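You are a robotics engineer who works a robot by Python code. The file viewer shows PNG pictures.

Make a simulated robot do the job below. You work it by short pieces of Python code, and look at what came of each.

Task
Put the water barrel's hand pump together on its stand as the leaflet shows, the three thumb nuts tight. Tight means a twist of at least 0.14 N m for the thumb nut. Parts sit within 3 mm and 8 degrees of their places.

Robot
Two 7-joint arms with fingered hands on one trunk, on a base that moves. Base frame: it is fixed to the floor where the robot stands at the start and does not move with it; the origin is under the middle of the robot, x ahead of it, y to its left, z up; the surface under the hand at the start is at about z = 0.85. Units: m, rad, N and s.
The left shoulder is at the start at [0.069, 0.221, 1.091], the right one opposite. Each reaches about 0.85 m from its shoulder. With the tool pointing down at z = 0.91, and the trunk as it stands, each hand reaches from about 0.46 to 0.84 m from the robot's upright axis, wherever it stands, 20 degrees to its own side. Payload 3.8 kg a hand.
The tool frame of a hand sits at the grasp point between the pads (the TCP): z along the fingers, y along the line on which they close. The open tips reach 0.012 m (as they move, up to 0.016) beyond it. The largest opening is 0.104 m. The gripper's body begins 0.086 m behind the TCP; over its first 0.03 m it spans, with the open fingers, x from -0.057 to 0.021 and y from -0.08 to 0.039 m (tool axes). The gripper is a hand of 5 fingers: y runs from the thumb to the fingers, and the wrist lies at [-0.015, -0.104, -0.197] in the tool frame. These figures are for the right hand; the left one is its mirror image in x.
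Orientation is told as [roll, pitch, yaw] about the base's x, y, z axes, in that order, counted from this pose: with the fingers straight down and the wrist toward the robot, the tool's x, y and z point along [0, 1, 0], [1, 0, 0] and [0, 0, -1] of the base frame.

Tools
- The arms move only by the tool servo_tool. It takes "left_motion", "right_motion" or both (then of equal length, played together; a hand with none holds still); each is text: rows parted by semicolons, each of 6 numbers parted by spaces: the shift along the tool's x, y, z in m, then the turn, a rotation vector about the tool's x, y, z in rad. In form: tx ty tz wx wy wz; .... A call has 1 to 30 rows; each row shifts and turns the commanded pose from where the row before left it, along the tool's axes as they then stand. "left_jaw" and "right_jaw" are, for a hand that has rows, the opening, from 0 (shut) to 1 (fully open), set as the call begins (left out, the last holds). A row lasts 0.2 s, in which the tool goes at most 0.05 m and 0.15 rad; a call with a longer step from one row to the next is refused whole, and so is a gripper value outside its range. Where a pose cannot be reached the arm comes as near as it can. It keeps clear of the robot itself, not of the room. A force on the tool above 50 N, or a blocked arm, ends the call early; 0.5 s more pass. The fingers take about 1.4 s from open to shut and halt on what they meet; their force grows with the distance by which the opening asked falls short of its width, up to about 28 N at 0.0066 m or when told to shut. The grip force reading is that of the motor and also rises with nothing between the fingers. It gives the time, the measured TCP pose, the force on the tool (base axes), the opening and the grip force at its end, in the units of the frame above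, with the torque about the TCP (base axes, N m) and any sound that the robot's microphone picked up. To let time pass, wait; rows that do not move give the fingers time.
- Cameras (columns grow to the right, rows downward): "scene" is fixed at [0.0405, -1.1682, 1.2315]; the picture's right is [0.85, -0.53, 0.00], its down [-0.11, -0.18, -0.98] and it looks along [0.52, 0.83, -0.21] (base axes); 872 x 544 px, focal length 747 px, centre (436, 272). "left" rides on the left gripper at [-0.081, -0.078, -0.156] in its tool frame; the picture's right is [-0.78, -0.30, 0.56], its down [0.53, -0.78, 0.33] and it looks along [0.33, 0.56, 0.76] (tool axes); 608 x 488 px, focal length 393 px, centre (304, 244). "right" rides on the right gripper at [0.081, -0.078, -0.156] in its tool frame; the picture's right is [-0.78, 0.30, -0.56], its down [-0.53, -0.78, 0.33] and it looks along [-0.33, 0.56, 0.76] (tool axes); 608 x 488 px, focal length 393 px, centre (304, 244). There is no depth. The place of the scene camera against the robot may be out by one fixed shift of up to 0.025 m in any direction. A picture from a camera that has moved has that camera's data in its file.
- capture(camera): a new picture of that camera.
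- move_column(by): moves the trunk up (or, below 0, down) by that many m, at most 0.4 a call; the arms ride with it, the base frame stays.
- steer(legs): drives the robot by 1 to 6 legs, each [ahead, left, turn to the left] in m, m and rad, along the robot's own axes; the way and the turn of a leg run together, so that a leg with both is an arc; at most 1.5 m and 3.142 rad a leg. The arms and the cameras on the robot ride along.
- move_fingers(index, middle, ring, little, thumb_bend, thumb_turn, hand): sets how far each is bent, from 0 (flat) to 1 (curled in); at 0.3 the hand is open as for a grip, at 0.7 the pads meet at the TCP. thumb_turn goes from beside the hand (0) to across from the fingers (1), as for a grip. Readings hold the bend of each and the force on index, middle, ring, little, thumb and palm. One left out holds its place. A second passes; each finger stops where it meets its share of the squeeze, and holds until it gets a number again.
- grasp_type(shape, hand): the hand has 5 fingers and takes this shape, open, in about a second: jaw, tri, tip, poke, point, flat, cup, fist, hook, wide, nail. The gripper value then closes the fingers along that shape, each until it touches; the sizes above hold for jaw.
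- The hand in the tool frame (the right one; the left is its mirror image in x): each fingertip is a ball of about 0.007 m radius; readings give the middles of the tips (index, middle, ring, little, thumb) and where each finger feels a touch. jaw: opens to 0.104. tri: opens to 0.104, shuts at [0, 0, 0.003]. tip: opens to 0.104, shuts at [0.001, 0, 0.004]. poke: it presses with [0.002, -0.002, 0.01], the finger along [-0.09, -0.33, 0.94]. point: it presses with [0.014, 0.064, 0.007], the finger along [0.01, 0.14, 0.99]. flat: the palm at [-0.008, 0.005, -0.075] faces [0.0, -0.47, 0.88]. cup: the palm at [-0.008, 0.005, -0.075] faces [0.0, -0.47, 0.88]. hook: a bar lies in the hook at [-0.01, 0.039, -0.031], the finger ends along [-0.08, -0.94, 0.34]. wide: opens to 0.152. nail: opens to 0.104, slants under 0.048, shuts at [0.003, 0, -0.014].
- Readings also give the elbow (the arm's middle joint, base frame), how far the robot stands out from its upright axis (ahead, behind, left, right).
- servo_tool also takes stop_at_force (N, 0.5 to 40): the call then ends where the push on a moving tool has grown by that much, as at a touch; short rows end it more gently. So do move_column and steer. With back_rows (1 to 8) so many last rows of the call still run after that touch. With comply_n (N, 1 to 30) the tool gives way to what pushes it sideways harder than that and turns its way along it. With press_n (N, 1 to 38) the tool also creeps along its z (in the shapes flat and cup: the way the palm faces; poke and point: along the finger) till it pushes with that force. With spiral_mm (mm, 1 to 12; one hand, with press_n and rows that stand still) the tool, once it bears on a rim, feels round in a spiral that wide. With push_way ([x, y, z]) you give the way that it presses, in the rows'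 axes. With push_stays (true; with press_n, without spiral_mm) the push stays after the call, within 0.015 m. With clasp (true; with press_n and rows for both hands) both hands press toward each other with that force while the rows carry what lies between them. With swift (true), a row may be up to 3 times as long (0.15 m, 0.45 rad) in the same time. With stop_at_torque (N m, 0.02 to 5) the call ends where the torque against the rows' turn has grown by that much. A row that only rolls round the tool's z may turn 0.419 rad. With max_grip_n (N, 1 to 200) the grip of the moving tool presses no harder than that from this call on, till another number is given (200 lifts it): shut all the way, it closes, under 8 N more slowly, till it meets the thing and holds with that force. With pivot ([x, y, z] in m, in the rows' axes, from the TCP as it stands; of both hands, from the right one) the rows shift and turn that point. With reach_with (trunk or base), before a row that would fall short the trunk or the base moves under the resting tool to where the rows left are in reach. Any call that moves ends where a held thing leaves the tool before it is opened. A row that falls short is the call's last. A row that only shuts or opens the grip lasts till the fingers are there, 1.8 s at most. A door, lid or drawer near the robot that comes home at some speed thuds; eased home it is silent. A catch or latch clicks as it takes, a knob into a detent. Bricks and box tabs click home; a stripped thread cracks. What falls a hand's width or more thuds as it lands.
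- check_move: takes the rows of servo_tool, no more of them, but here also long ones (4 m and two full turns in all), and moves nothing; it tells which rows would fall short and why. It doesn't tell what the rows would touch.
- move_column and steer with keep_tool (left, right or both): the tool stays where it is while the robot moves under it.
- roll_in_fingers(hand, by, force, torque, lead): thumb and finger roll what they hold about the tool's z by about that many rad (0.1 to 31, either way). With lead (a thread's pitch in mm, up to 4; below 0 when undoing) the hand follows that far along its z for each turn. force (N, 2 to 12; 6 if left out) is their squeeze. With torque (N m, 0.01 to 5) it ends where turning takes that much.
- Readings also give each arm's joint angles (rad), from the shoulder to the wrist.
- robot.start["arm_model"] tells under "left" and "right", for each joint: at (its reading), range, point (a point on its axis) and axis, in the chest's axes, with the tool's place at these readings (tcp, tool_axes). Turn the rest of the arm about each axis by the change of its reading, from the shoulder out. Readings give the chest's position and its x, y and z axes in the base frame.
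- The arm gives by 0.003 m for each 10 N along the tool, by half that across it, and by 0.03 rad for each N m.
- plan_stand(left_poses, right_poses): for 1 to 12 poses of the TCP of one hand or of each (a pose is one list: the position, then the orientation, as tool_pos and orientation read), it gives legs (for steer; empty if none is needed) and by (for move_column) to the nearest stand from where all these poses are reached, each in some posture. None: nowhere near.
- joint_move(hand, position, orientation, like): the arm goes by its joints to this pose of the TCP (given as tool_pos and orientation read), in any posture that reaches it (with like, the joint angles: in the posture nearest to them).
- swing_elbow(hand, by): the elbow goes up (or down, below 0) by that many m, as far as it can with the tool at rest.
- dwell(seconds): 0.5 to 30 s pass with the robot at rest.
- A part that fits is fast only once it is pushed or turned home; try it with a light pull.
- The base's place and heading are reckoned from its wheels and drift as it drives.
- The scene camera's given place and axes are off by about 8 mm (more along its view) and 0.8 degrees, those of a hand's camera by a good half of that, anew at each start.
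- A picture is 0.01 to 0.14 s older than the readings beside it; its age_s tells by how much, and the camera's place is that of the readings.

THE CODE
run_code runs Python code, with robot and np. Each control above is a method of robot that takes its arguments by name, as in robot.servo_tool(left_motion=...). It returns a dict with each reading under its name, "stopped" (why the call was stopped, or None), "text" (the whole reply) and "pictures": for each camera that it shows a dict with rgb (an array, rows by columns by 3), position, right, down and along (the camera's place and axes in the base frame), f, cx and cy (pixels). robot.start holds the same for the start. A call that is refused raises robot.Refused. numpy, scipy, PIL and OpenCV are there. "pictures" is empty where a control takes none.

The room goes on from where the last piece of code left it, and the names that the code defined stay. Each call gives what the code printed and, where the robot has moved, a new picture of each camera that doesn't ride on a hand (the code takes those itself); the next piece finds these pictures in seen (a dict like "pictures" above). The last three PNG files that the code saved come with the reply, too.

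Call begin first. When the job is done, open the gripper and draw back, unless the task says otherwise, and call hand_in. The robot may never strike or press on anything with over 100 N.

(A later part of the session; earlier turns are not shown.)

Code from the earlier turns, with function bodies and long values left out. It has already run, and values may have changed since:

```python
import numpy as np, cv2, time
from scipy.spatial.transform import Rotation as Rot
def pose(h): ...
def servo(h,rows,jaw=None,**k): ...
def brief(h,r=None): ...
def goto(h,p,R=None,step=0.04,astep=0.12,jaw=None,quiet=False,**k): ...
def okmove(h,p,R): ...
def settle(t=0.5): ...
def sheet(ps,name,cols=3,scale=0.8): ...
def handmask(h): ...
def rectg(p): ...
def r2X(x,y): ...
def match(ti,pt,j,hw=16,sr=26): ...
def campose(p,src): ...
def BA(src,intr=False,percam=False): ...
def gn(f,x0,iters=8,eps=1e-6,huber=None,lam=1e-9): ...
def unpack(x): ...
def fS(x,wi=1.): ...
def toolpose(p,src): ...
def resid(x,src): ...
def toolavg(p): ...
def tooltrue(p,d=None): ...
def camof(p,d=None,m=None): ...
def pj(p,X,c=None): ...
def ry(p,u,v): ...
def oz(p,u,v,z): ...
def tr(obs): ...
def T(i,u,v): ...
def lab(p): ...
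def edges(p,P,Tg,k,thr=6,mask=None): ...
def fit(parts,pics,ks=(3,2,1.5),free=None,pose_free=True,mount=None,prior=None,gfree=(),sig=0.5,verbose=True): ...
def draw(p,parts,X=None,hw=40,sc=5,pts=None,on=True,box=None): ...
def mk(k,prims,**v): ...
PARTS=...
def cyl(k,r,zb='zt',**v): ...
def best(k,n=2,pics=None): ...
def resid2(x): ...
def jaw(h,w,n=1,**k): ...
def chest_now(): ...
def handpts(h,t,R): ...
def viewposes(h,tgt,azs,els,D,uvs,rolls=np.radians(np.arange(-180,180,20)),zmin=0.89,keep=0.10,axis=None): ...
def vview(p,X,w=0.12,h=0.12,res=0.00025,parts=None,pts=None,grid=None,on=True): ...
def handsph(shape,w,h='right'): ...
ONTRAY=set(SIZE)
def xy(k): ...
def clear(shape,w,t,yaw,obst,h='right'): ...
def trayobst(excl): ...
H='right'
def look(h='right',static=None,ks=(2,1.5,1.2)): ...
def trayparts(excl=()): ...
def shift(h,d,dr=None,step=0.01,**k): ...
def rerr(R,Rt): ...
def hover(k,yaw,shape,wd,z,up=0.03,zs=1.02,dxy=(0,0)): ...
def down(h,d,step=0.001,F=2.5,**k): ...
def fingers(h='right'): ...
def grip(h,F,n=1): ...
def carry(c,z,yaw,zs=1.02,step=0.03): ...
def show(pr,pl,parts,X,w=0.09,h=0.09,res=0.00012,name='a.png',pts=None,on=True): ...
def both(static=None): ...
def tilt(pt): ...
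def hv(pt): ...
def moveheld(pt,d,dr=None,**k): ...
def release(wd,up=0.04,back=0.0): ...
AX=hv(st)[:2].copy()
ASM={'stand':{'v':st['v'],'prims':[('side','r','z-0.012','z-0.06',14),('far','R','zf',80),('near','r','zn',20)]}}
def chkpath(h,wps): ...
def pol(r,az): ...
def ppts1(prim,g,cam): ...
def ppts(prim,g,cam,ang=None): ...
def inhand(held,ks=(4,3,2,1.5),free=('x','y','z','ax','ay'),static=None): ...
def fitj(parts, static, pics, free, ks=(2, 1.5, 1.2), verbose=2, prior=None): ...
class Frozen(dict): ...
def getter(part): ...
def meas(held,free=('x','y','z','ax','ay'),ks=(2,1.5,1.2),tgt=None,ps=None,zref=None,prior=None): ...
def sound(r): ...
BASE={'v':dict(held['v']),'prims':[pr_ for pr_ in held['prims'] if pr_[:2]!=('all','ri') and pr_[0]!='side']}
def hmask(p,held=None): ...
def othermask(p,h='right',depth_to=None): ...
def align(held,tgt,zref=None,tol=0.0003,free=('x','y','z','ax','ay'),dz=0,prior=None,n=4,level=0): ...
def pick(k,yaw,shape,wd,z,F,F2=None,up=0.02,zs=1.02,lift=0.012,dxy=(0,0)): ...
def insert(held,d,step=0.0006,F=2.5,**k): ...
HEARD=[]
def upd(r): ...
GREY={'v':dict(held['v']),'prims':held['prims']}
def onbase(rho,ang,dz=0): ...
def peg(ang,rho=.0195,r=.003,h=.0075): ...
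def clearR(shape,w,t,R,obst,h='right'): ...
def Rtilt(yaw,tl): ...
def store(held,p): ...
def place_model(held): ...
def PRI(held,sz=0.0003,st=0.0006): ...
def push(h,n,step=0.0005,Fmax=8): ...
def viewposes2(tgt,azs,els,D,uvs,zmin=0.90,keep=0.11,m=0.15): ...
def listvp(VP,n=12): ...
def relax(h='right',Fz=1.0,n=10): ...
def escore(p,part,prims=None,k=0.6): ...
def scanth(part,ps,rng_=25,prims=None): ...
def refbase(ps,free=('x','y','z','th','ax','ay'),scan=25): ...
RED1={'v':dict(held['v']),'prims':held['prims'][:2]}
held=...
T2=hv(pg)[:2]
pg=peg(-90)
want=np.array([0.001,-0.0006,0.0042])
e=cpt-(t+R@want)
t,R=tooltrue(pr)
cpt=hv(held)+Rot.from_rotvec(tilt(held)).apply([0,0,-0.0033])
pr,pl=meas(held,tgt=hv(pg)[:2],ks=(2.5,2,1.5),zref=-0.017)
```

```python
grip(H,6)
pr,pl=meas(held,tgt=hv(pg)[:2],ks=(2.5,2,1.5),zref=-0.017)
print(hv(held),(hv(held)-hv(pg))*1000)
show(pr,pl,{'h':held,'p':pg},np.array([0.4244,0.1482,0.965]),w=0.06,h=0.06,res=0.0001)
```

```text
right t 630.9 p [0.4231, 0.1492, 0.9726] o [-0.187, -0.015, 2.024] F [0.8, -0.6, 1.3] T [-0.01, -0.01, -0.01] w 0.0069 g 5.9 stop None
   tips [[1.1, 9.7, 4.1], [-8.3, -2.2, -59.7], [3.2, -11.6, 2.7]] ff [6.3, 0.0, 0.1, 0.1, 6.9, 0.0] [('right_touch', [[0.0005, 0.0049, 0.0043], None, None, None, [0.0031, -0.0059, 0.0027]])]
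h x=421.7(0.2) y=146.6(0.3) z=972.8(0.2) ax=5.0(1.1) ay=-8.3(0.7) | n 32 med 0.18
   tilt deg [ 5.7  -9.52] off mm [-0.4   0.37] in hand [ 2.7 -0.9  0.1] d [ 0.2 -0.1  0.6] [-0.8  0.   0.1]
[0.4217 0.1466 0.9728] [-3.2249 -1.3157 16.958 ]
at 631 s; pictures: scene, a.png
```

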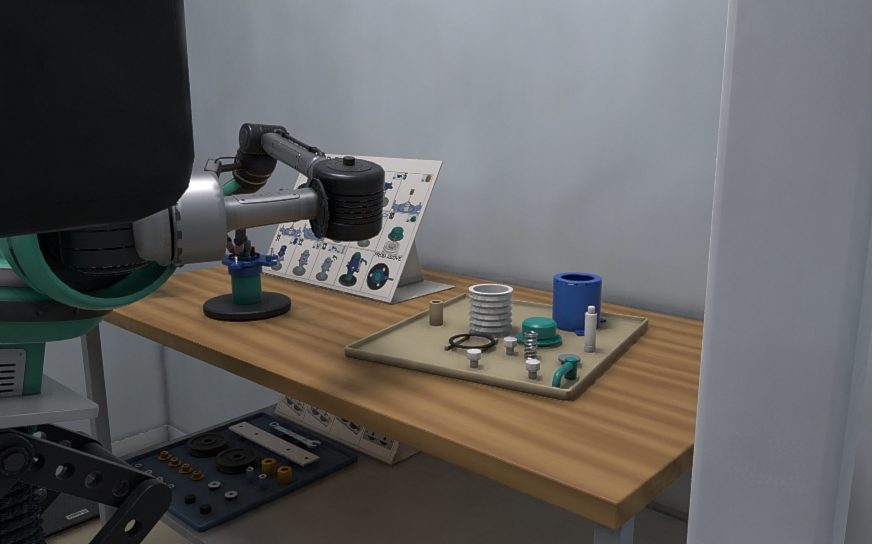

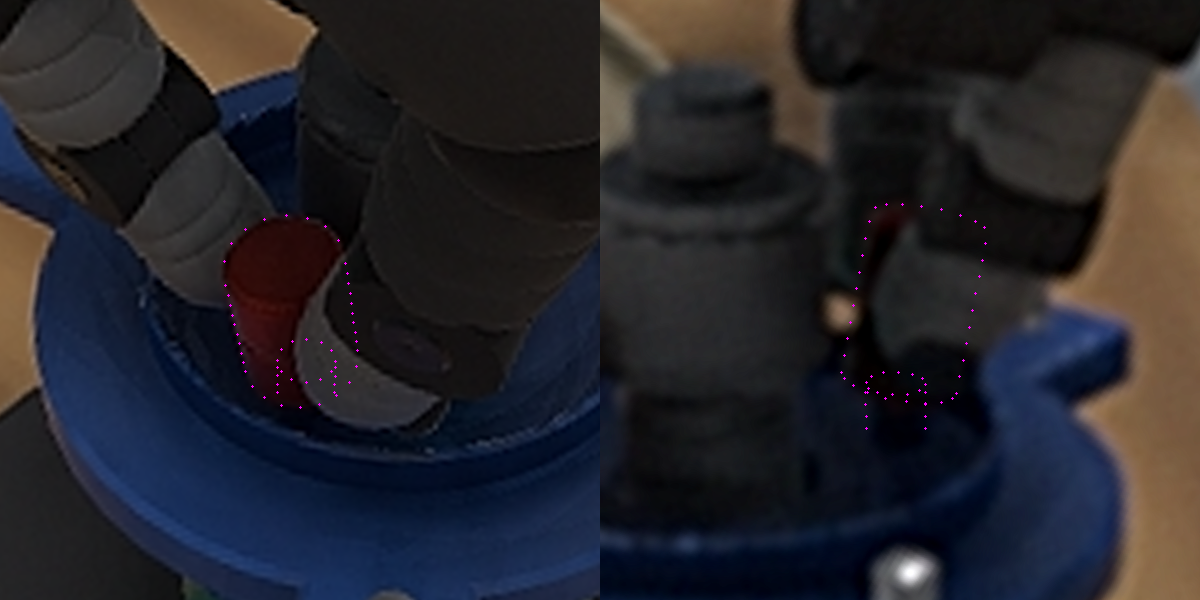

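```python
push(H,3,0.0005,1.5)
pr,pl=meas(held,tgt=hv(pg)[:2],ks=(2.5,2,1.5),zref=-0.017);print((hv(held)-hv(pg))*1000)
e=-(hv(held)-hv(pg))[:2]*0.5
shift(H,[*e,0],step=0.0007);settle();brief(H);fingers()
held['v']['x']+=e[0];held['v']['y']+=e[1];held['v']['ax']*=.5;held['v']['ay']*=.5
pr,pl=meas(held,tgt=hv(pg)[:2],ks=(2.5,2,1.5),zref=-0.017);print((hv(held)-hv(pg))*1000)
show(pr,pl,{'h':held,'p':pg},np.array([0.4244,0.1482,0.965]),w=0.06,h=0.06,res=0.0001)
```

```text
p [0.4231, 0.1493, 0.9726] F [0.19, -0.29, 1.08] 
  p [0.423, 0.1495, 0.9718] F [-0.08, -0.32, 2.22] 
h x=422.9(0.2) y=147.0(0.4) z=973.4(0.3) ax=2.4(1.1) ay=-4.1(0.8) | n 34 med 0.12
   tilt deg [ 2.79 -4.66] off mm [-0.62 -0.04] in hand [ 1.3 -1.6 -1.4] d [0.3 0.2 0.3] [-0.7  0.1  0.2]
[-1.9996 -0.8706 17.568 ]
right t 634.0 p [0.4241, 0.149, 0.9721] o [-0.187, -0.015, 2.024] F [-0.2, 0.5, 2.2] T [-0.02, 0.05, -0.03] w 0.0066 g 5.8 stop None
   tips [[1.1, 9.7, 4.1], [-8.3, -2.2, -59.7], [0.2, -12.0, 2.7]] ff [6.5, 0.1, 0.1, 0.0, 6.1, 0.1] [('right_touch', [[0.0019, 0.0054, 0.004], None, None, None, [-0.0003, -0.0063, 0.0025]])]
h x=424.3(0.2) y=147.6(0.3) z=972.7(0.2) ax=1.1(1.2) ay=-1.8(0.8) | n 36 med 0.23
   tilt deg [ 1.21 -2.01] off mm [-0.02  0.02] in hand [ 0.1 -1.1 -0.1] d [-0.4  0.1  0.4] [-1.1  0.3  0.1]
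[-0.6114 -0.3395 16.844 ]
at 634 s; pictures: scene, a.png
```

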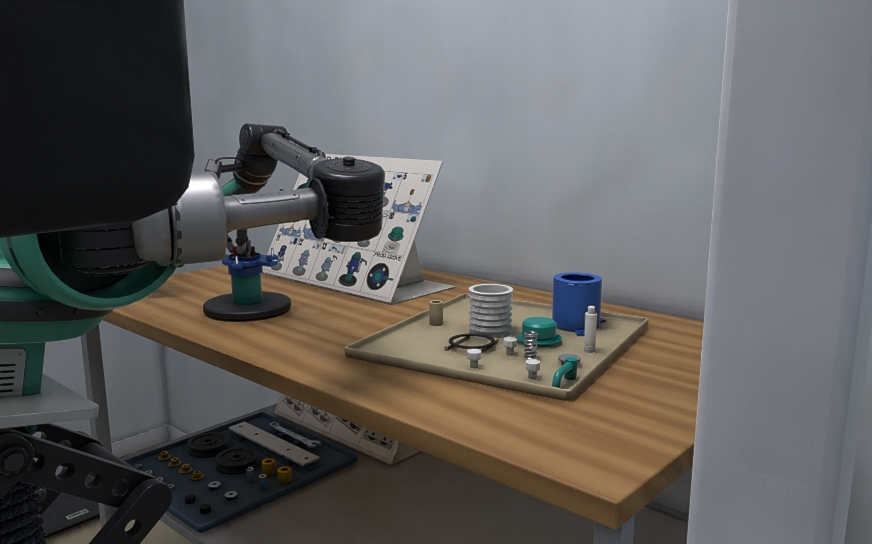

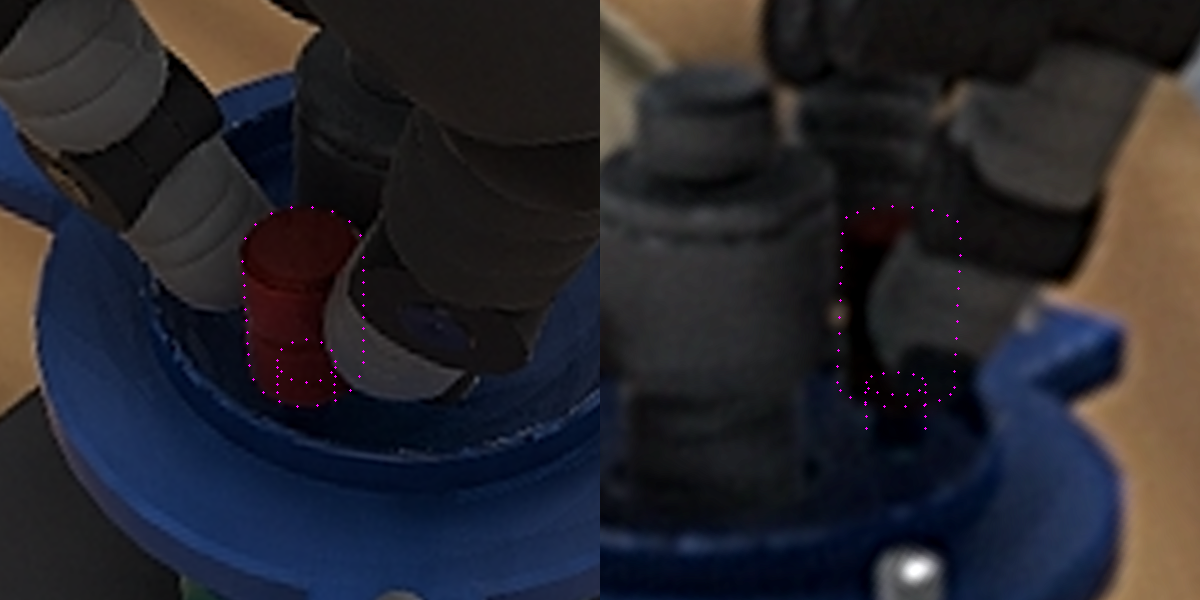

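```python
grip(H,9)
nH=len(HEARD)
def chk():
    global pr,pl
    pr,pl=meas(held,tgt=hv(pg)[:2],ks=(2.5,2,1.5),zref=-0.017);e=(hv(held)-hv(pg));print('  top-peg',(e*1000).round(2));fingers();return e
e=chk()
for i in range(4):
    if np.linalg.norm(e[:2])>0.0022: break
    t,R=pose(H);d=np.r_[-e[:2]*0.6,-0.0008]
    r=servo(H,[np.r_[R.T@d,0,0,0]]+[np.zeros(6)]*3);F=r[H+'_mean force'];print(r[H+'_tool_pos'],F)
    e=chk()
    if len(HEARD)>nH or F[2]>7: break
show(pr,pl,{'h':held,'p':pg},np.array([0.4244,0.1482,0.965]),w=0.06,h=0.06,res=0.0001)
```

```text
right t 635.1 p [0.4241, 0.1491, 0.9721] o [-0.187, -0.015, 2.024] F [-0.8, -0.7, 1.7] T [0.0, -0.01, -0.01] w 0.0058 g 9.1 stop None
   tips [[1.1, 9.7, 4.1], [-8.3, -2.2, -59.7], [0.2, -12.0, 2.7]] ff [9.1, 0.1, 0.0, 0.0, 8.9, 0.1] [('right_touch', [[0.0003, 0.005, 0.0036], None, None, None, [0.0002, -0.0071, 0.0033]])]
h x=424.3(0.2) y=147.3(0.3) z=972.8(0.3) ax=1.4(1.1) ay=-1.6(0.8) | n 36 med 0.22
   tilt deg [ 1.66 -1.89] off mm [-0.06 -0.07] in hand [ 0.2 -1.4 -0.3] d [-0.3  0.2  0.3] [-1.1  0.2 -0. ]
  top-peg [-0.62 -0.56 16.9 ]
   tips [[1.1, 9.7, 4.1], [-8.3, -2.2, -59.7], [0.2, -12.0, 2.7]] ff [9.1, 0.1, 0.0, 0.0, 8.9, 0.1] [('right_touch', [[0.0003, 0.005, 0.0036], None, None, None, [0.0002, -0.0071, 0.0033]])]
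[0.4242, 0.1491, 0.9719] [-0.55, -0.05, 3.14]
h x=424.4(0.2) y=147.5(0.3) z=972.4(0.2) ax=1.7(1.2) ay=-1.5(0.8) | n 34 med 0.19
   tilt deg [ 1.9  -1.73] off mm [0.02 0.21] in hand [ 0.1 -1.3 -0.1] d [-0.4  0.2  0.3] [-1.   0.2 -0. ]
  top-peg [-0.49 -0.35 16.53]
   tips [[1.1, 9.7, 4.1], [-8.3, -2.2, -59.7], [0.2, -12.0, 2.7]] ff [9.4, 0.0, 0.1, 0.0, 9.7, 0.0] [('right_touch', [[0.0007, 0.0044, 0.0037], None, None, None, [-0.0003, -0.0074, 0.0026]])]
[0.4255, 0.1488, 0.9721] [0.04, -0.88, 4.1]
h x=424.7(0.2) y=147.6(0.3) z=972.7(0.3) ax=0.7(1.2) ay=-0.2(0.8) | n 35 med 0.15
   tilt deg [ 0.85 -0.21] off mm [-0.14 -0.05] in hand [ 0.3 -1.5 -0.5] d [-1.1  0.8 -0.4] [-0.9  0.5 -0.5]
  top-peg [-0.2 -0.3 16.8]
   tips [[1.4, 8.8, 4.0], [-8.3, -2.2, -59.7], [0.2, -12.0, 2.7]] ff [9.5, 0.1, 0.1, 0.1, 10.2, 0.0] [('right_touch', [[0.0006, 0.0048, 0.0045], None, None, None, [-0.0001, -0.0068, 0.0035]])]
[0.4254, 0.1488, 0.9717] [0.11, -0.47, 4.47]
h x=424.6(0.2) y=147.3(0.3) z=972.9(0.3) ax=0.3(1.2) ay=0.0(0.8) | n 33 med 0.12
   tilt deg [0.36 0.04] off mm [-0.35 -0.52] in hand [ 0.3 -1.6 -1.2] d [-1.1  0.7 -0.4] [-1.   0.5 -0.5]
  top-peg [-0.34 -0.63 17.04]
   tips [[1.4, 8.8, 4.0], [-8.3, -2.2, -59.7], [0.2, -12.0, 2.7]] ff [9.4, 0.1, 0.0, 0.1, 10.1, 0.0] [('right_touch', [[0.0017, 0.0047, 0.0037], None, None, None, [0.0, -0.007, 0.0038]])]
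[0.4249, 0.1489, 0.9705] [-0.32, -1.12, 5.31]
h x=424.7(0.2) y=147.2(0.3) z=972.2(0.3) ax=0.9(1.2) ay=0.5(0.8) | n 34 med 0.15
   tilt deg [1.05 0.53] off mm [-0.35 -0.34] in hand [ 0.9 -2.1 -2. ] d [0.1 0.2 0.2] [-1.1  0.3 -0.5]
  top-peg [-0.19 -0.66 16.33]
   tips [[1.4, 8.8, 4.0], [-8.3, -2.2, -59.7], [0.2, -12.0, 2.7]] ff [9.4, 0.0, 0.0, 0.0, 10.4, 0.1] [('right_touch', [[0.0012, 0.0047, 0.0036], None, None, None, [0.0007, -0.0077, 0.0041]])]
at 639 s; pictures: scene, a.png
```

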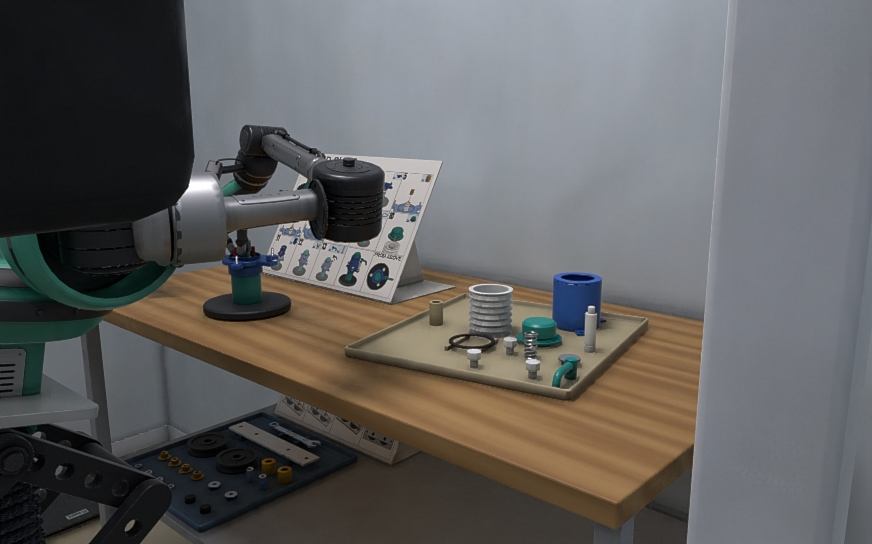

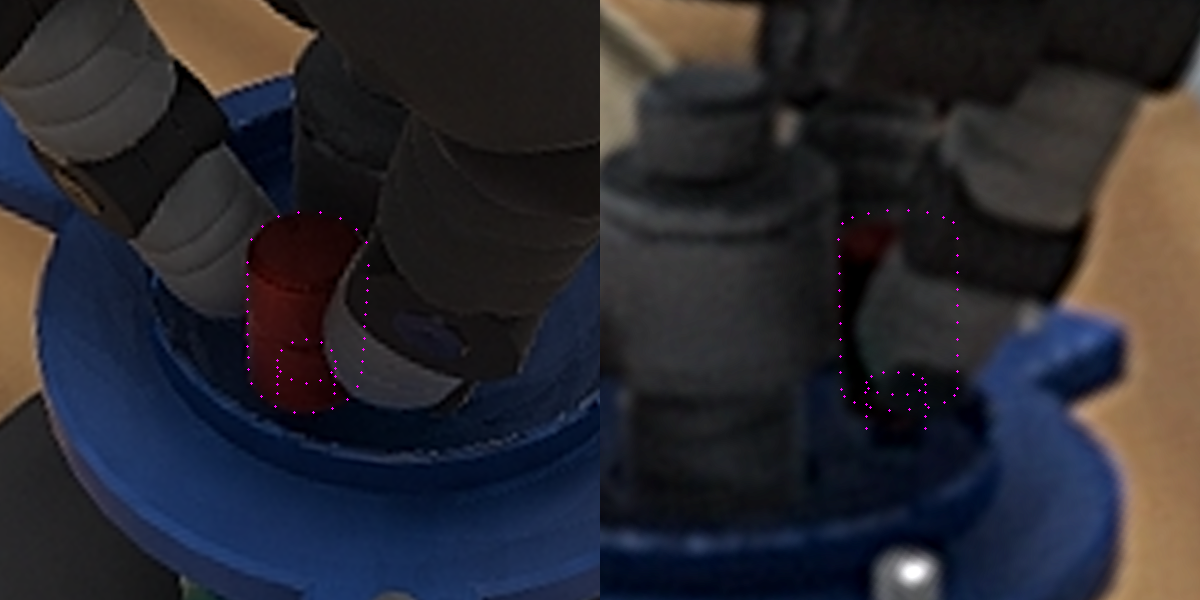

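```python
grip(H,11)
for i in range(8):
    if np.linalg.norm(e[:2])>0.0022: break
    t,R=pose(H);d=np.r_[-e[:2]*0.5,-0.001]
    r=servo(H,[np.r_[R.T@d,0,0,0]]+[np.zeros(6)]*3);F=r[H+'_mean force'];print(r[H+'_tool_pos'],F)
    e=chk()
    if len(HEARD)>nH or F[2]>11 or held['loc'][2]<-0.0055: break
show(pr,pl,{'h':held,'p':pg},np.array([0.4244,0.1482,0.965]),w=0.06,h=0.06,res=0.0001)
```

```text
right t 639.8 p [0.4252, 0.149, 0.9701] o [-0.189, -0.015, 2.024] F [1.1, -1.0, 4.3] T [0.0, 0.01, 0.01] w 0.0074 g 10.7 stop None
   tips [[2.1, 10.1, 3.9], [-8.3, -2.2, -59.7], [1.0, -11.6, 3.2]] ff [11.0, 0.0, 0.0, 0.1, 11.9, 0.0] [('right_touch', [[0.0019, 0.0067, 0.0039], None, None, None, [0.0008, -0.0057, 0.0034]])]
[0.4248, 0.1495, 0.9685] [0.38, -0.55, 4.51]
h x=424.5(0.2) y=148.6(0.3) z=971.0(0.2) ax=-1.5(1.4) ay=-0.5(0.9) | n 36 med 0.23
   tilt deg [-1.7  -0.55] off mm [-0.27  0.22] in hand [ 0.7 -0.6 -1.1] d [ 0.5 -0.3  0.1] [-0.9  0.3 -0.5]
  top-peg [-0.43  0.72 15.16]
   tips [[2.1, 10.1, 3.9], [-8.3, -2.2, -59.7], [1.0, -11.6, 3.2]] ff [11.1, 0.1, 0.0, 0.0, 11.9, 0.1] [('right_touch', [[0.0016, 0.006, 0.0041], None, None, None, [0.0007, -0.0058, 0.003]])]
[0.4248, 0.1495, 0.968] [0.14, -0.16, 6.17]
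h x=424.2(0.2) y=148.7(0.3) z=970.6(0.2) ax=-1.5(1.3) ay=-1.4(0.8) | n 36 med 0.21
   tilt deg [-1.73 -1.55] off mm [-0.22  0.31] in hand [ 0.9 -0.4 -1.2] d [ 0.   0.3 -0.1] [-0.8  0.3 -0.7]
  top-peg [-0.68  0.82 14.74]
   tips [[2.1, 10.1, 3.9], [-8.3, -2.2, -59.7], [1.0, -11.6, 3.2]] ff [11.4, 0.1, 0.1, 0.0, 12.3, 0.0] [('right_touch', [[0.0021, 0.0061, 0.0045], None, None, None, [0.001, -0.0064, 0.0029]])]
[0.4253, 0.1497, 0.9689] [-0.65, -0.01, 7.37]
h x=424.4(0.2) y=148.8(0.3) z=970.5(0.2) ax=-3.8(1.7) ay=0.3(1.0) | n 35 med 0.29
   tilt deg [-4.33  0.36] off mm [-0.68 -0.38] in hand [ 0.9 -0.2 -1.9] d [-0.  -0.6 -0.3] [-0.1  0.1 -0.4]
  top-peg [-0.58  0.9  14.61]
   tips [[2.1, 10.1, 3.9], [-8.3, -2.2, -59.7], [1.2, -11.0, 1.9]] ff [11.8, 0.1, 0.0, 0.0, 12.1, 0.0] [('right_touch', [[0.0021, 0.0063, 0.004], None, None, None, [0.0011, -0.0053, 0.0032]])]
[0.4255, 0.1495, 0.9686] [-0.45, -0.01, 7.9]
h x=424.4(0.2) y=148.5(0.3) z=970.2(0.2) ax=-1.2(1.6) ay=-1.1(0.9) | n 36 med 0.17
   tilt deg [-1.38 -1.25] off mm [-0.21  0.19] in hand [ 1.3 -0.3 -2.1] d [ 0.  -0.4 -0.3] [-0.1  0.2 -0.4]
  top-peg [-0.58  0.6  14.36]
   tips [[2.1, 10.1, 3.9], [-8.3, -2.2, -59.7], [1.2, -11.0, 1.9]] ff [12.0, 0.0, 0.0, 0.0, 11.9, 0.1] [('right_touch', [[0.0012, 0.0062, 0.004], None, None, None, [0.0008, -0.0053, 0.0037]])]
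   *** 644.5 heard: snap
[0.4261, 0.1499, 0.9656] [-0.49, 0.85, 6.49]
h x=424.7(0.2) y=148.8(0.4) z=971.4(0.3) ax=-7.3(1.9) ay=1.8(1.0) | n 23 med 0.08
   tilt deg [-8.38  2.06] off mm [-0.88 -1.6 ] in hand [ 0.3  0.2 -5.2] d [-0.2  0.1  0.2] [-0.2  0.  -0.4]
  top-peg [-0.27  0.88 15.51]
   tips [[2.1, 10.1, 3.9], [-8.3, -2.2, -59.7], [1.5, -11.0, 1.5]] ff [11.8, 0.0, 0.0, 0.0, 11.4, 0.0] [('right_touch', [[0.0015, 0.0057, 0.0044], None, None, None, [0.0022, -0.0063, 0.0022]])]
at 645 s; pictures: scene, a.png
```

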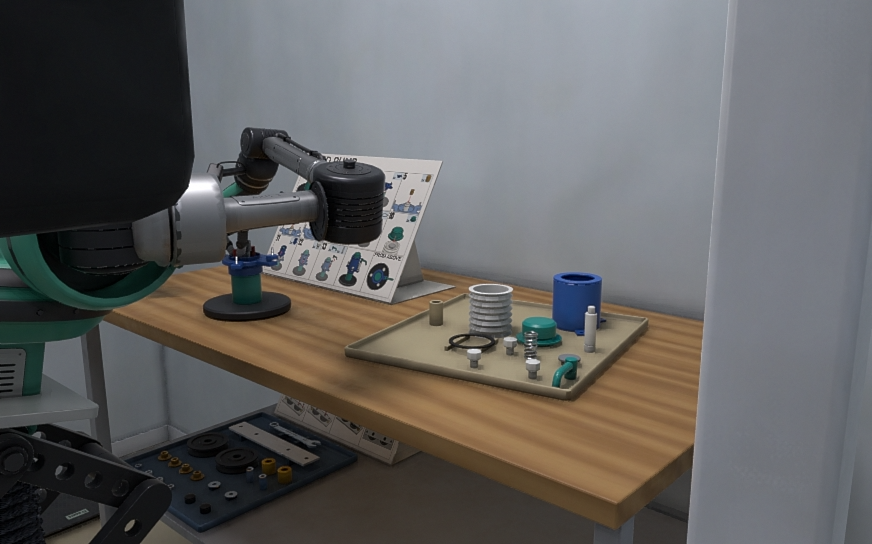

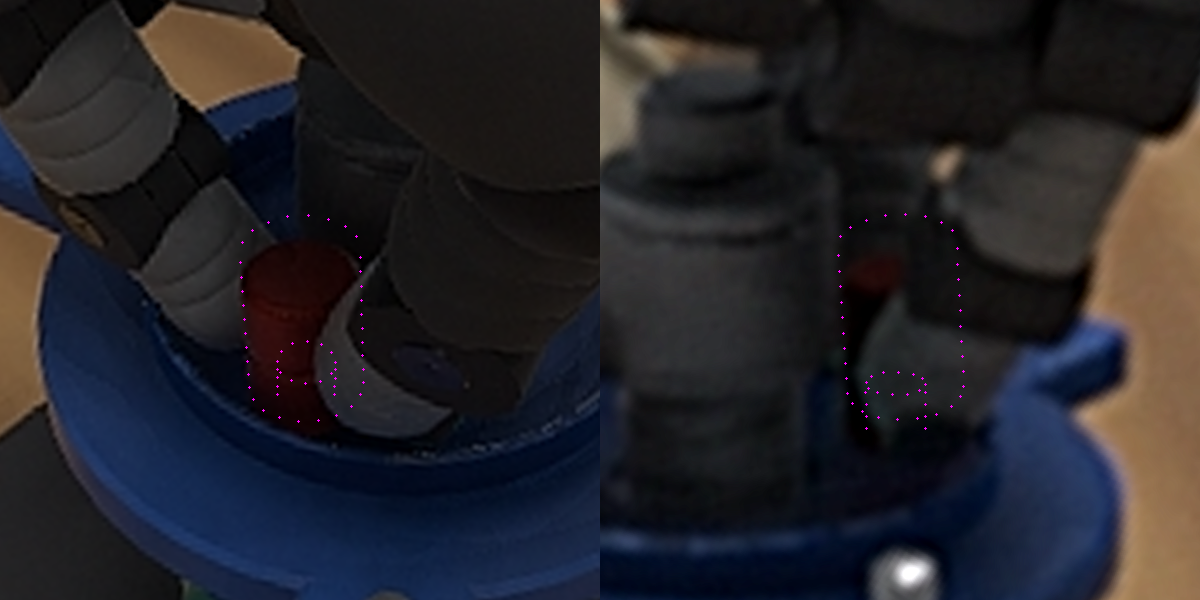

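```python
relax()
release(0.016,up=0.045)
held['v'].update(z=0.9665,ax=0,ay=0,x=0.4247,y=0.1485)
pr,pl=both()
refbase((pr,pl))
pg=peg(-90)
pr,pl=meas(held,tgt=hv(pg)[:2],ks=(4,3,2,1.5),zref=-0.017,ps=(pr,pl));print(hv(held))
import copy
RED2=copy.deepcopy(held)
show(pr,pl,{'h':held},np.array([*AX[:2],0.965]),w=0.13,h=0.1,res=0.0002)
```

```text
relaxed [-0.03, -0.25, -0.2]
   tips [[1.9, 14.2, 4.0], [-8.3, -2.2, -59.7], [1.2, -16.1, 2.5]] ff [0.1, 0.0, 0.0, 0.0, 1.4, 0.0] [('right_touch', [None, None, None, None, [0.0054, -0.0182, 0.0112]])]
right t 653.7 p [0.4259, 0.148, 1.0123] o [-0.188, -0.015, 2.025] F [0.3, -0.8, -0.6] T [0.01, 0.0, -0.01] w 0.0125 g 0.1 stop None
b x=442.4(0.1) y=156.9(0.1) z=948.5(0.2) th=-54.3(0.1) ax=-0.1(0.1) ay=-0.0(0.1) | n 289 med 0.25
   base off [-0.   -0.74] z 0.9485 th -62.23 tilt [-0.1 -0. ]
h x=424.8(0.1) y=148.1(0.2) z=967.8(0.1) ax=-0.7(1.0) ay=-1.9(0.7) | n 71 med 0.22
   tilt deg [-0.82 -2.13] off mm [0.28 0.04] in hand [10.  -0.1 44.1] d [-0.1  0.4  0.1] [-0.5  0.5 -0.8]
[0.4248 0.1481 0.9678]
at 654 s; pictures: scene, a.png
```

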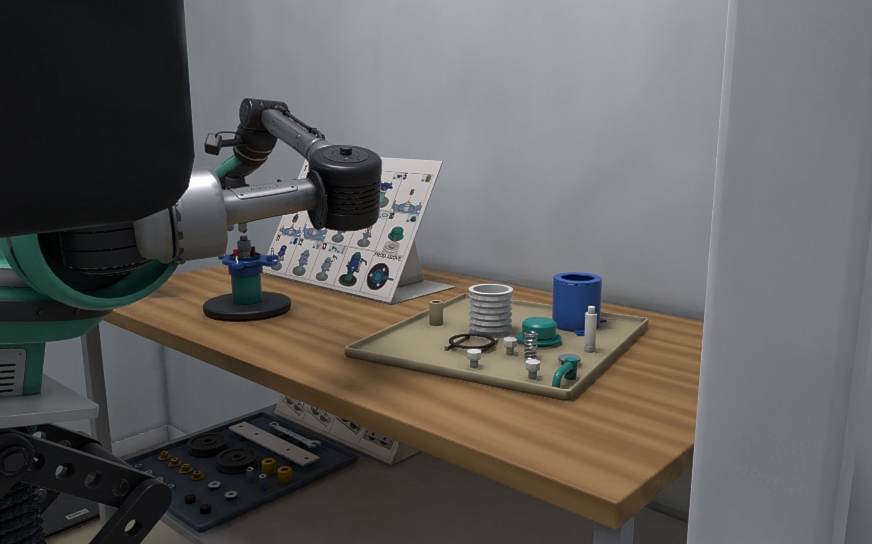

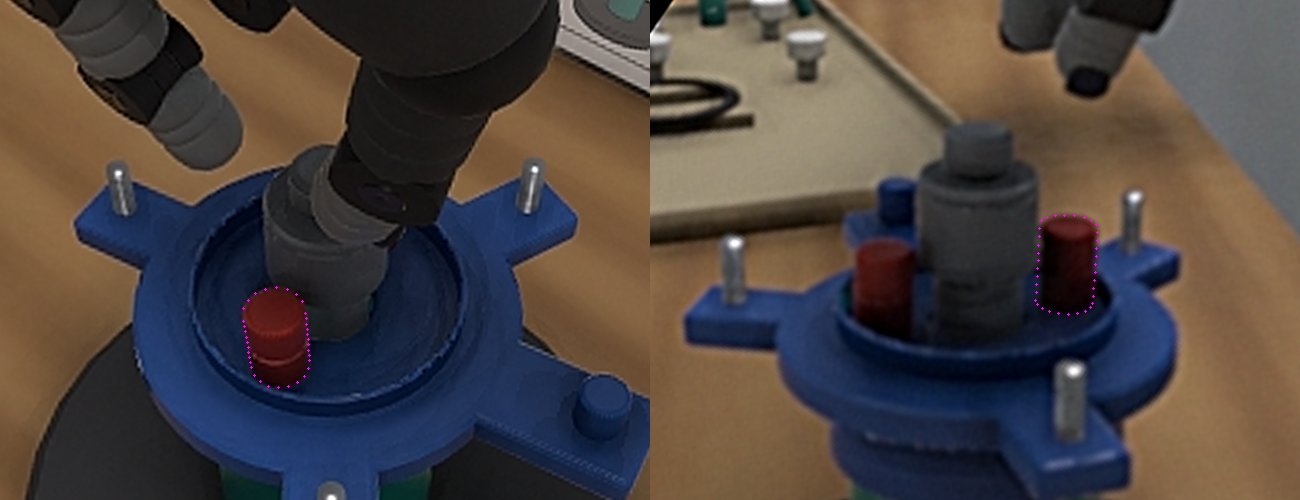

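```python
print(RED1['v'],hv(peg(90)))
R1=copy.deepcopy(RED1);c=hv(peg(90));R1['v'].update(x=c[0],y=c[1])
fitj({'h':R1},ASM,[pr,pl],('x','y','z','ax','ay'))
print(BASE)
print(GREY)
sheet([vview(pr,hv(RED2)-[0,0,.01],0.04,0.04,0.00007,{},None),vview(pl,hv(RED2)-[0,0,.01],0.04,0.04,0.00007,{},None)],'a.png',2,1)
from PIL import Image
im=np.array(Image.open('a.png')).astype(float);Image.fromarray((255*(im/255)**0.55).astype(np.uint8)).save('a.png')
```

```text
{'x': np.float64(0.45857092100384367), 'y': np.float64(0.16931018433779496), 'z': np.float64(0.9669461031195222), 'ax': np.float64(-0.003950812016237782), 'ay': np.float64(-0.0017603857567389447), 'r': np.float64(0.005881593420579271), 'L': np.float64(0.01696792216192473)} [0.4596 0.166  0.956 ]
h x=459.9(0.2) y=164.7(0.5) z=967.0(0.3) ax=-1.5(1.6) ay=-0.1(1.2) | n 34 med 0.34
{'v': {'x': np.float64(0.4423802195465434), 'y': np.float64(0.1568863600647088), 'z': np.float64(0.948505507267896), 'th': np.float64(-0.05430580440131765), 'ri': np.float64(0.00953904295617654), 'R': np.float64(0.04098580300122168), 'hd': np.float64(0.006048338032319154), 'rc': np.float64(0.028210879314561427), 'hc': np.float64(0.005332410135905131), 'Ra': np.float64(0.06072327766341863), 'wa': np.float64(0.008779080461856903), 'ha': np.float64(0.006017405655218797), 'Ro': np.float64(0.0708098496533101), 'wo': np.float64(0.010823414492653092), 'Rs': np.float64(0.05204805500581479), 'rs': np.float64(0.002356174186921791), 'ax': np.float64(-8.410306081055997e-05), 'ay': np.float64(-1.2862362041169961e-06), 'rk': np.float64(0.030581612389968826), 'hk': np.float64(0.025906837819555658)}, 'prims': [('far', 'R', 'z-0.0005', 60), ('near', 'R', 'z-hd', 60), ('all', 'rc', 'z+hc', 40), ('arm', 60, 0.045, 'Ra', 'wa', 'z-0.0005', 'z-ha'), ('at', 60, 'Rs',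 ('side', 'rs', 'z+0.002', 'z+0.011', 4)), ('arm', 180, 0.045, 'Ra', 'wa', 'z-0.0005', 'z-ha'), ('at', 180, 'Rs', ('side', 'rs', 'z+0.002', 'z+0.011', 4)), ('arm', -60, 0.045, 'Ra', 'wa', 'z-0.0005', 'z-ha'), ('at', -60, 'Rs', ('side', 'rs', 'z+0.002', 'z+0.011', 4)), ('arm', 0, 0.045, 'Ro', 'wo', 'z-0.0005', 'z-ha'), ('near', 'rk', 'z-hk', 30)]}
{'v': {'x': np.float64(0.4432274840536577), 'y': np.float64(0.1576072302841023), 'z': np.float64(0.9790422048631828), 'ax': np.float64(0.0002604990474435441), 'ay': np.float64(-0.0011283485569450094), 'r': 0.0124, 'L': 0.0168, 'r2': 0.0065, 'h2': np.float64(0.009338760116562827)}, 'prims': [('far', 'r', 'z', 20), ('far', 'r2', 'z+h2', 16), ('side', 'r2', 'z+0.004', 'z+h2-0.001', 4), ('side', 'r', 'z-0.001', 'z-L', 8), ('near', 'r', 'z-L', 20)]}
at 654 s; pictures: a.png
```

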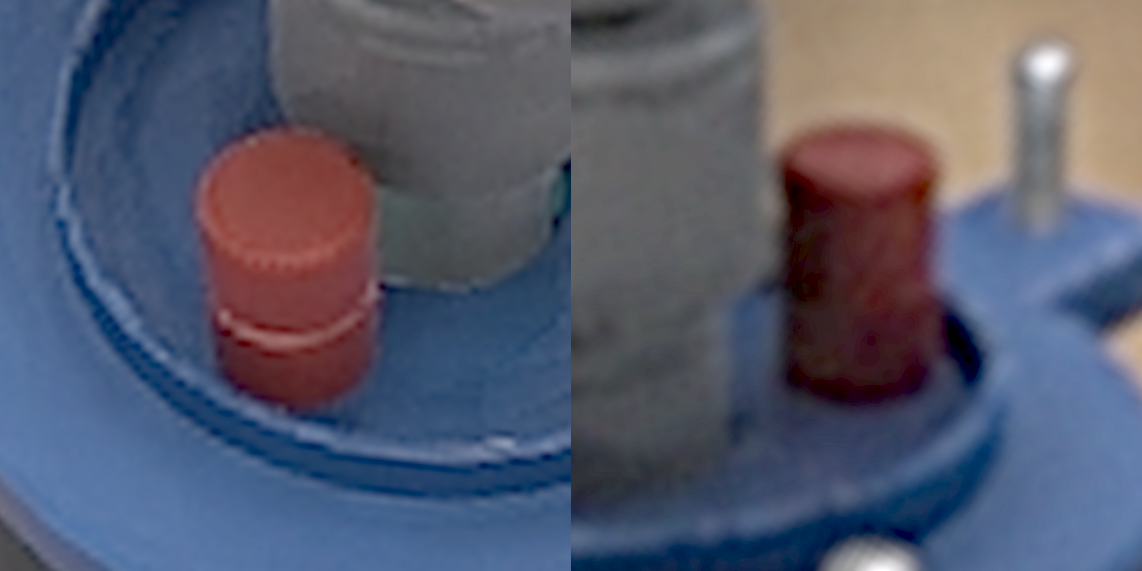

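```python
r=servo(H,[np.zeros(6)],jaw=0,max_grip_n=4);settle(0.5);fingers()
t,R=tooltrue(pr)
tip=np.array([0.0005,-0.0005,0.011])
e=hv(RED2)+[0,0,0.006]-(t+R@tip);print(e)
shift(H,[*e[:2],0],step=0.005);settle();down(H,-e[2],0.004,3);settle()
pr,pl=both();t,R=tooltrue(pr);e=hv(RED2)-(t+R@tip);print('e',e*1000)
shift(H,[*e[:2],0],step=0.005);settle()
r=down(H,0.012,0.001,2.5);settle();brief(H);fingers()
pr,pl=both()
show(pr,pl,{'h':RED2},np.array([0.4244,0.1482,0.965]),w=0.06,h=0.06,res=0.0001)
```

```text
tips [[2.1, 3.7, 3.7], [-8.4, -2.5, -54.3], [-0.1, -6.5, 2.7]] ff [0.0, 0.1, 0.0, 0.0, 0.1, 0.0] []
[-0.0031 -0.0006 -0.0283]
e [-0.0674  0.3859 -5.2244]
right t 662.7 p [0.4235, 0.148, 0.9793] o [-0.188, -0.015, 2.025] F [-0.1, 0.2, 1.3] T [0.01, 0.04, 0.01] w 0.0 g 2.9 stop None
   tips [[2.1, 3.7, 3.7], [-8.0, -2.5, -53.7], [-0.1, -6.5, 2.7]] ff [0.1, 0.0, 0.0, 0.0, 0.1, 0.0] []
at 663 s; pictures: scene, a.png
```

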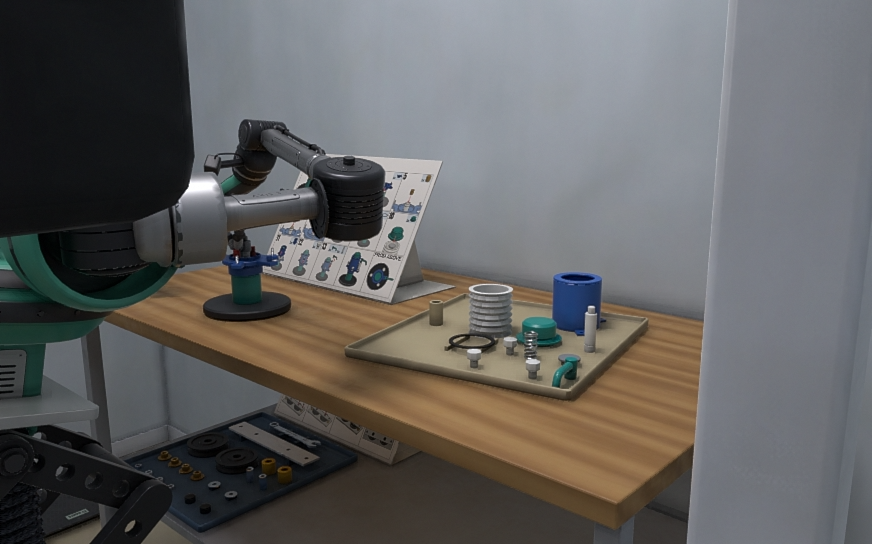

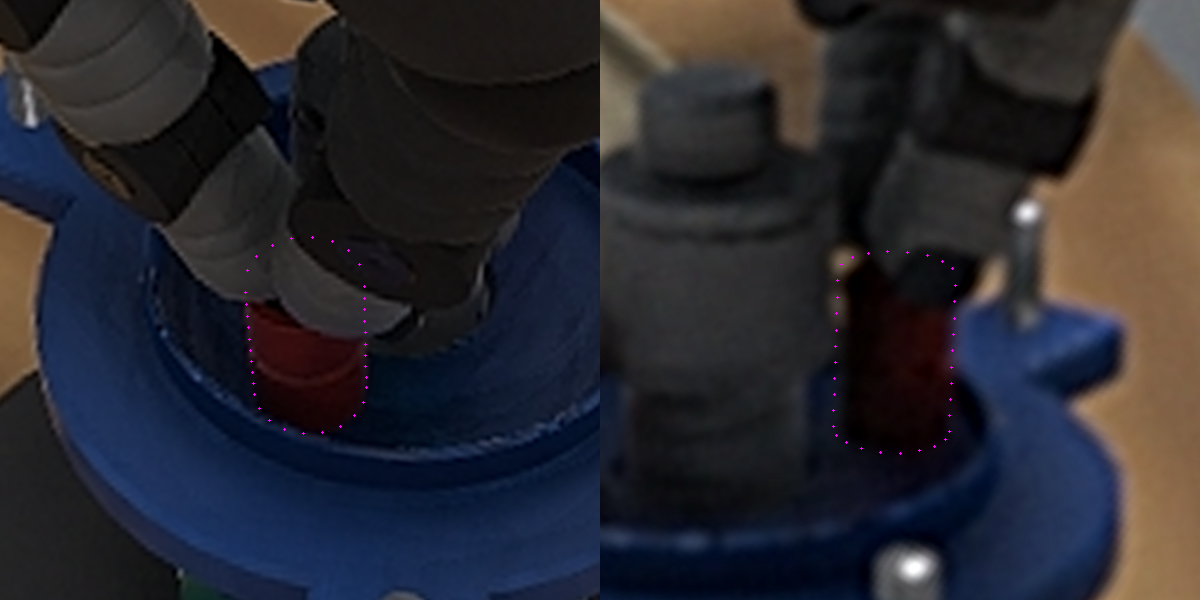

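```python
grip(H,10)
push(H,14,0.0008,11.5);fingers()
pr,pl=both()
show(pr,pl,{'h':RED2},np.array([0.4244,0.1482,0.965]),w=0.06,h=0.06,res=0.0001,name='b.png')
relax()
down(H,-0.04,0.005,None);jaw(H,0.03);settle()
pr,pl=both();refbase((pr,pl));pg=peg(-90)
pr,pl=meas(RED2,tgt=hv(pg)[:2],ks=(3,2,1.5),zref=-0.017,ps=(pr,pl));print(hv(RED2))
show(pr,pl,{'h':RED2},np.array([*AX[:2],0.965]),w=0.13,h=0.1,res=0.0002)
```

```text
right t 663.8 p [0.4236, 0.1479, 0.9795] o [-0.188, -0.015, 2.025] F [0.6, 0.8, 1.6] T [0.0, -0.02, 0.0] w 0.0 g 10.0 stop None
   tips [[4.0, 2.0, 3.3], [-7.3, -2.0, -57.8], [-0.2, -6.0, 2.2]] ff [0.1, 0.0, 0.1, 0.1, 0.0, 0.0] []
  p [0.4233, 0.1482, 0.979] F [-0.62, 0.09, 2.54] 
  p [0.4231, 0.1477, 0.9795] F [-0.24, -0.32, 2.77] 
  p [0.4229, 0.1476, 0.979] F [-0.27, -0.15, 4.54] 
  p [0.4229, 0.1466, 0.9779] F [0.14, -0.17, 4.69] 
  p [0.4234, 0.1484, 0.977] F [-0.31, -0.23, 5.9] 
  p [0.4235, 0.1485, 0.9769] F [-0.12, -0.14, 5.94] 
  p [0.4221, 0.1475, 0.9764] F [0.17, -0.34, 7.01] 
  p [0.4204, 0.1471, 0.9763] F [-1.61, -0.22, 7.45] 
  p [0.4201, 0.1473, 0.9758] F [-2.2, -1.41, 8.46] 
  p [0.4213, 0.1474, 0.9762] F [-1.78, -0.55, 10.31] 
  p [0.4215, 0.1473, 0.9762] F [-2.23, -0.25, 10.65] 
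  p [0.4215, 0.1472, 0.976] F [-2.58, -0.39, 11.62] 
   tips [[1.7, 2.5, 4.1], [-9.4, -3.9, -47.3], [-3.9, -6.3, 3.5]] ff [0.1, 0.0, 0.0, 0.0, 12.8, 0.1] [('right_touch', [None, None, None, None, [-0.0019, -0.0055, 0.0066]])]
relaxed [0.07, -0.2, -0.27]
b x=442.8(0.1) y=158.0(0.1) z=948.2(0.1) th=-53.0(0.1) ax=-0.1(0.1) ay=0.1(0.1) | n 295 med 0.27
   base off [0.41 0.38] z 0.9482 th -60.76 tilt [-0.16  0.11]
h x=426.0(0.2) y=147.8(0.2) z=966.4(0.1) ax=0.9(1.1) ay=1.9(0.7) | n 70 med 0.27
   tilt deg [1.03 2.15] off mm [-0.44 -0.35] in hand [ 7.  -2.7 52.5] d [-0.1  0.2  0.5] [-0.5  0.3 -0.3]
[0.426  0.1478 0.9664]
at 690 s; pictures: scene, b.png, a.png
```

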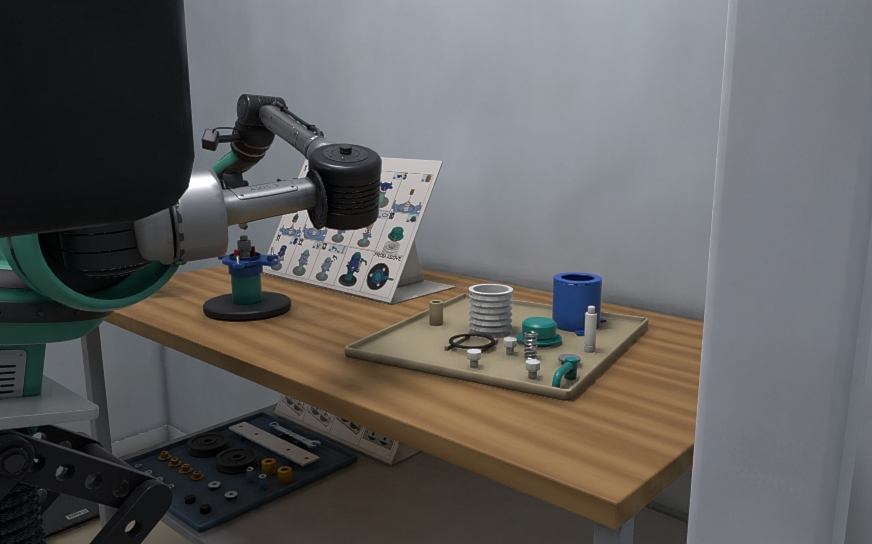

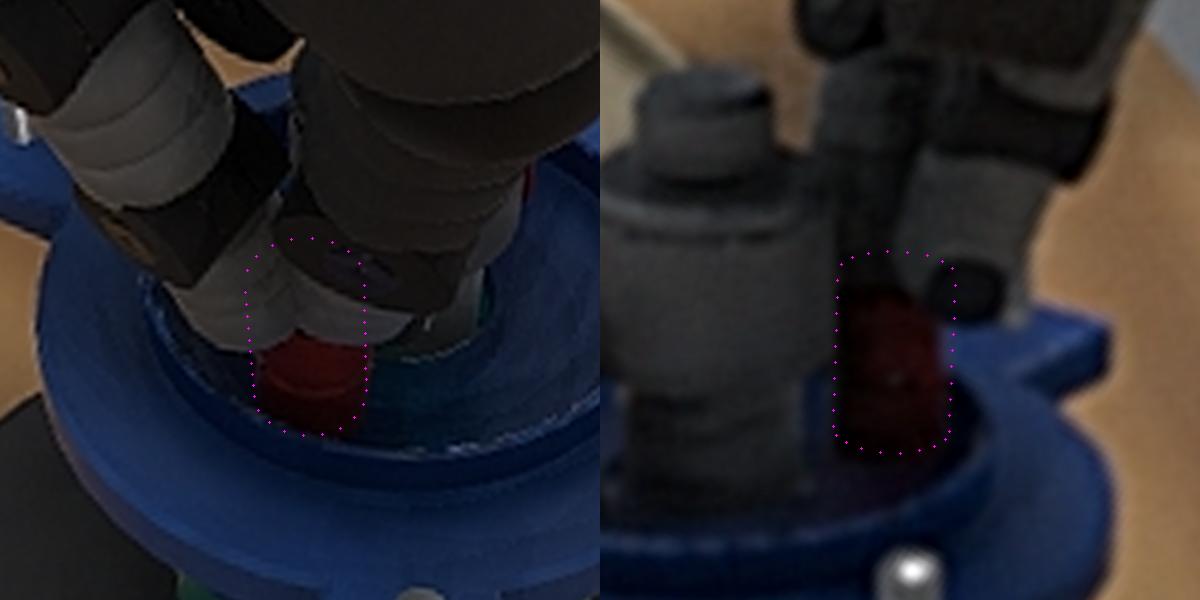

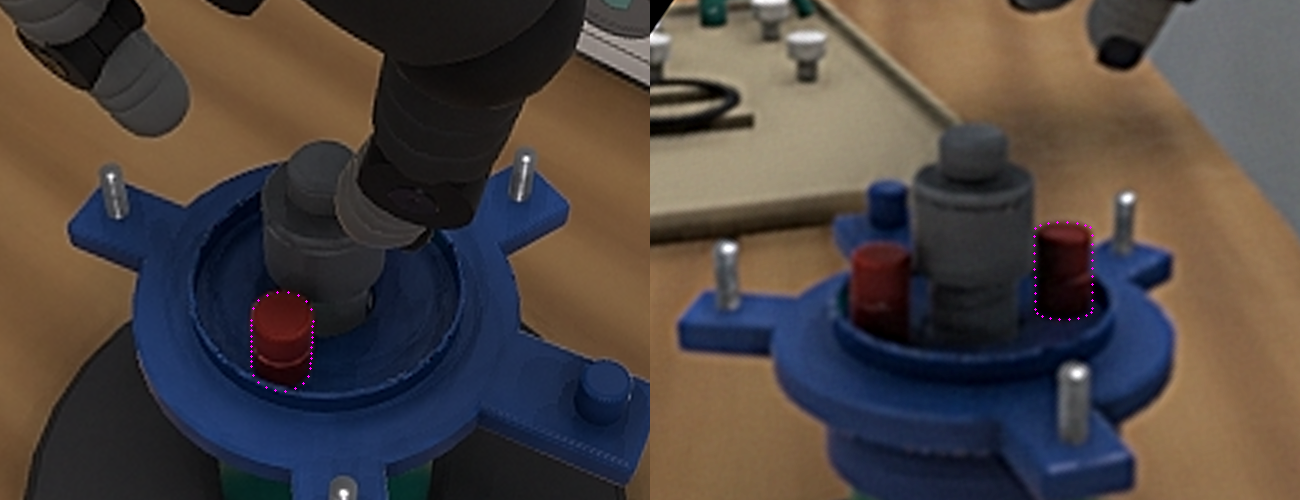

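```python
print(PARTS['spring'],PARTS['plate'],ONTRAY)
t,R=pose(H)
goto(H,[*t[:2],1.04],R,step=0.015,quiet=True)
goto(H,[0.50,0.02,1.04],[0,0,1.2],step=0.03,quiet=True)
p=hover('spring',0.15,'tip',0.034,0.892,up=0.03,zs=1.04)
sp=xy('spring')
sheet([vview(p,[*sp,0.875],0.08,0.08,0.00013,{'s':PARTS['spring']}),vview(p,[*xy('plate'),0.862],0.08,0.08,0.00013,{'s':PARTS['plate']})],'a.png',2,1)
```

```text
{'v': {'x': np.float64(0.7093035257666352), 'y': np.float64(-0.34765694997501523), 'z': np.float64(0.8924510410775298), 'r': np.float64(0.00946811815107946)}, 'prims': [('far', 'r', 'z', 16), ('side', 'r', 'z', 'zt', 8), ('near', 'r', 'zt', 16)]} {'v': {'x': np.float64(0.7379708913199683), 'y': np.float64(-0.40039123088934786), 'z': np.float64(0.8667499949897887), 'r': np.float64(0.015112736453637686)}, 'prims': [('far', 'r', 'z', 24), ('near', 'r', 'z-0.002', 24)]} {'spring', 'housing', 'nut2', 'oring', 'riser', 'spout', 'plate', 'nut1', 'button', 'bellows', 'nut3'}
hover err mm [-0.5  -0.23 -2.15] mrad [2.2 5.8 2.3] d [-0.2  0.4  0.1 -0.3 -0.1 -0.3]
hover err mm [-0.47 -0.32  0.02] mrad [-1.8 -1.8  2.9] d [ 0.  -0.1 -0.4 -0.   0.2  0.4]
hover err mm [-0.17  0.39 -0.52] mrad [-1.9 -1.6  2.8] d [ 1.  -0.7  0.6 -0.3 -0.2  0.5]
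right t 700.1 p [0.7082, -0.3466, 0.9212] o [0.002, 0.002, 0.146] F [0.1, 0.0, 0.1] T [-0.01, -0.01, 0.02] w 0.0322 g 0.0 stop None
at 700 s; pictures: scene, a.png
```

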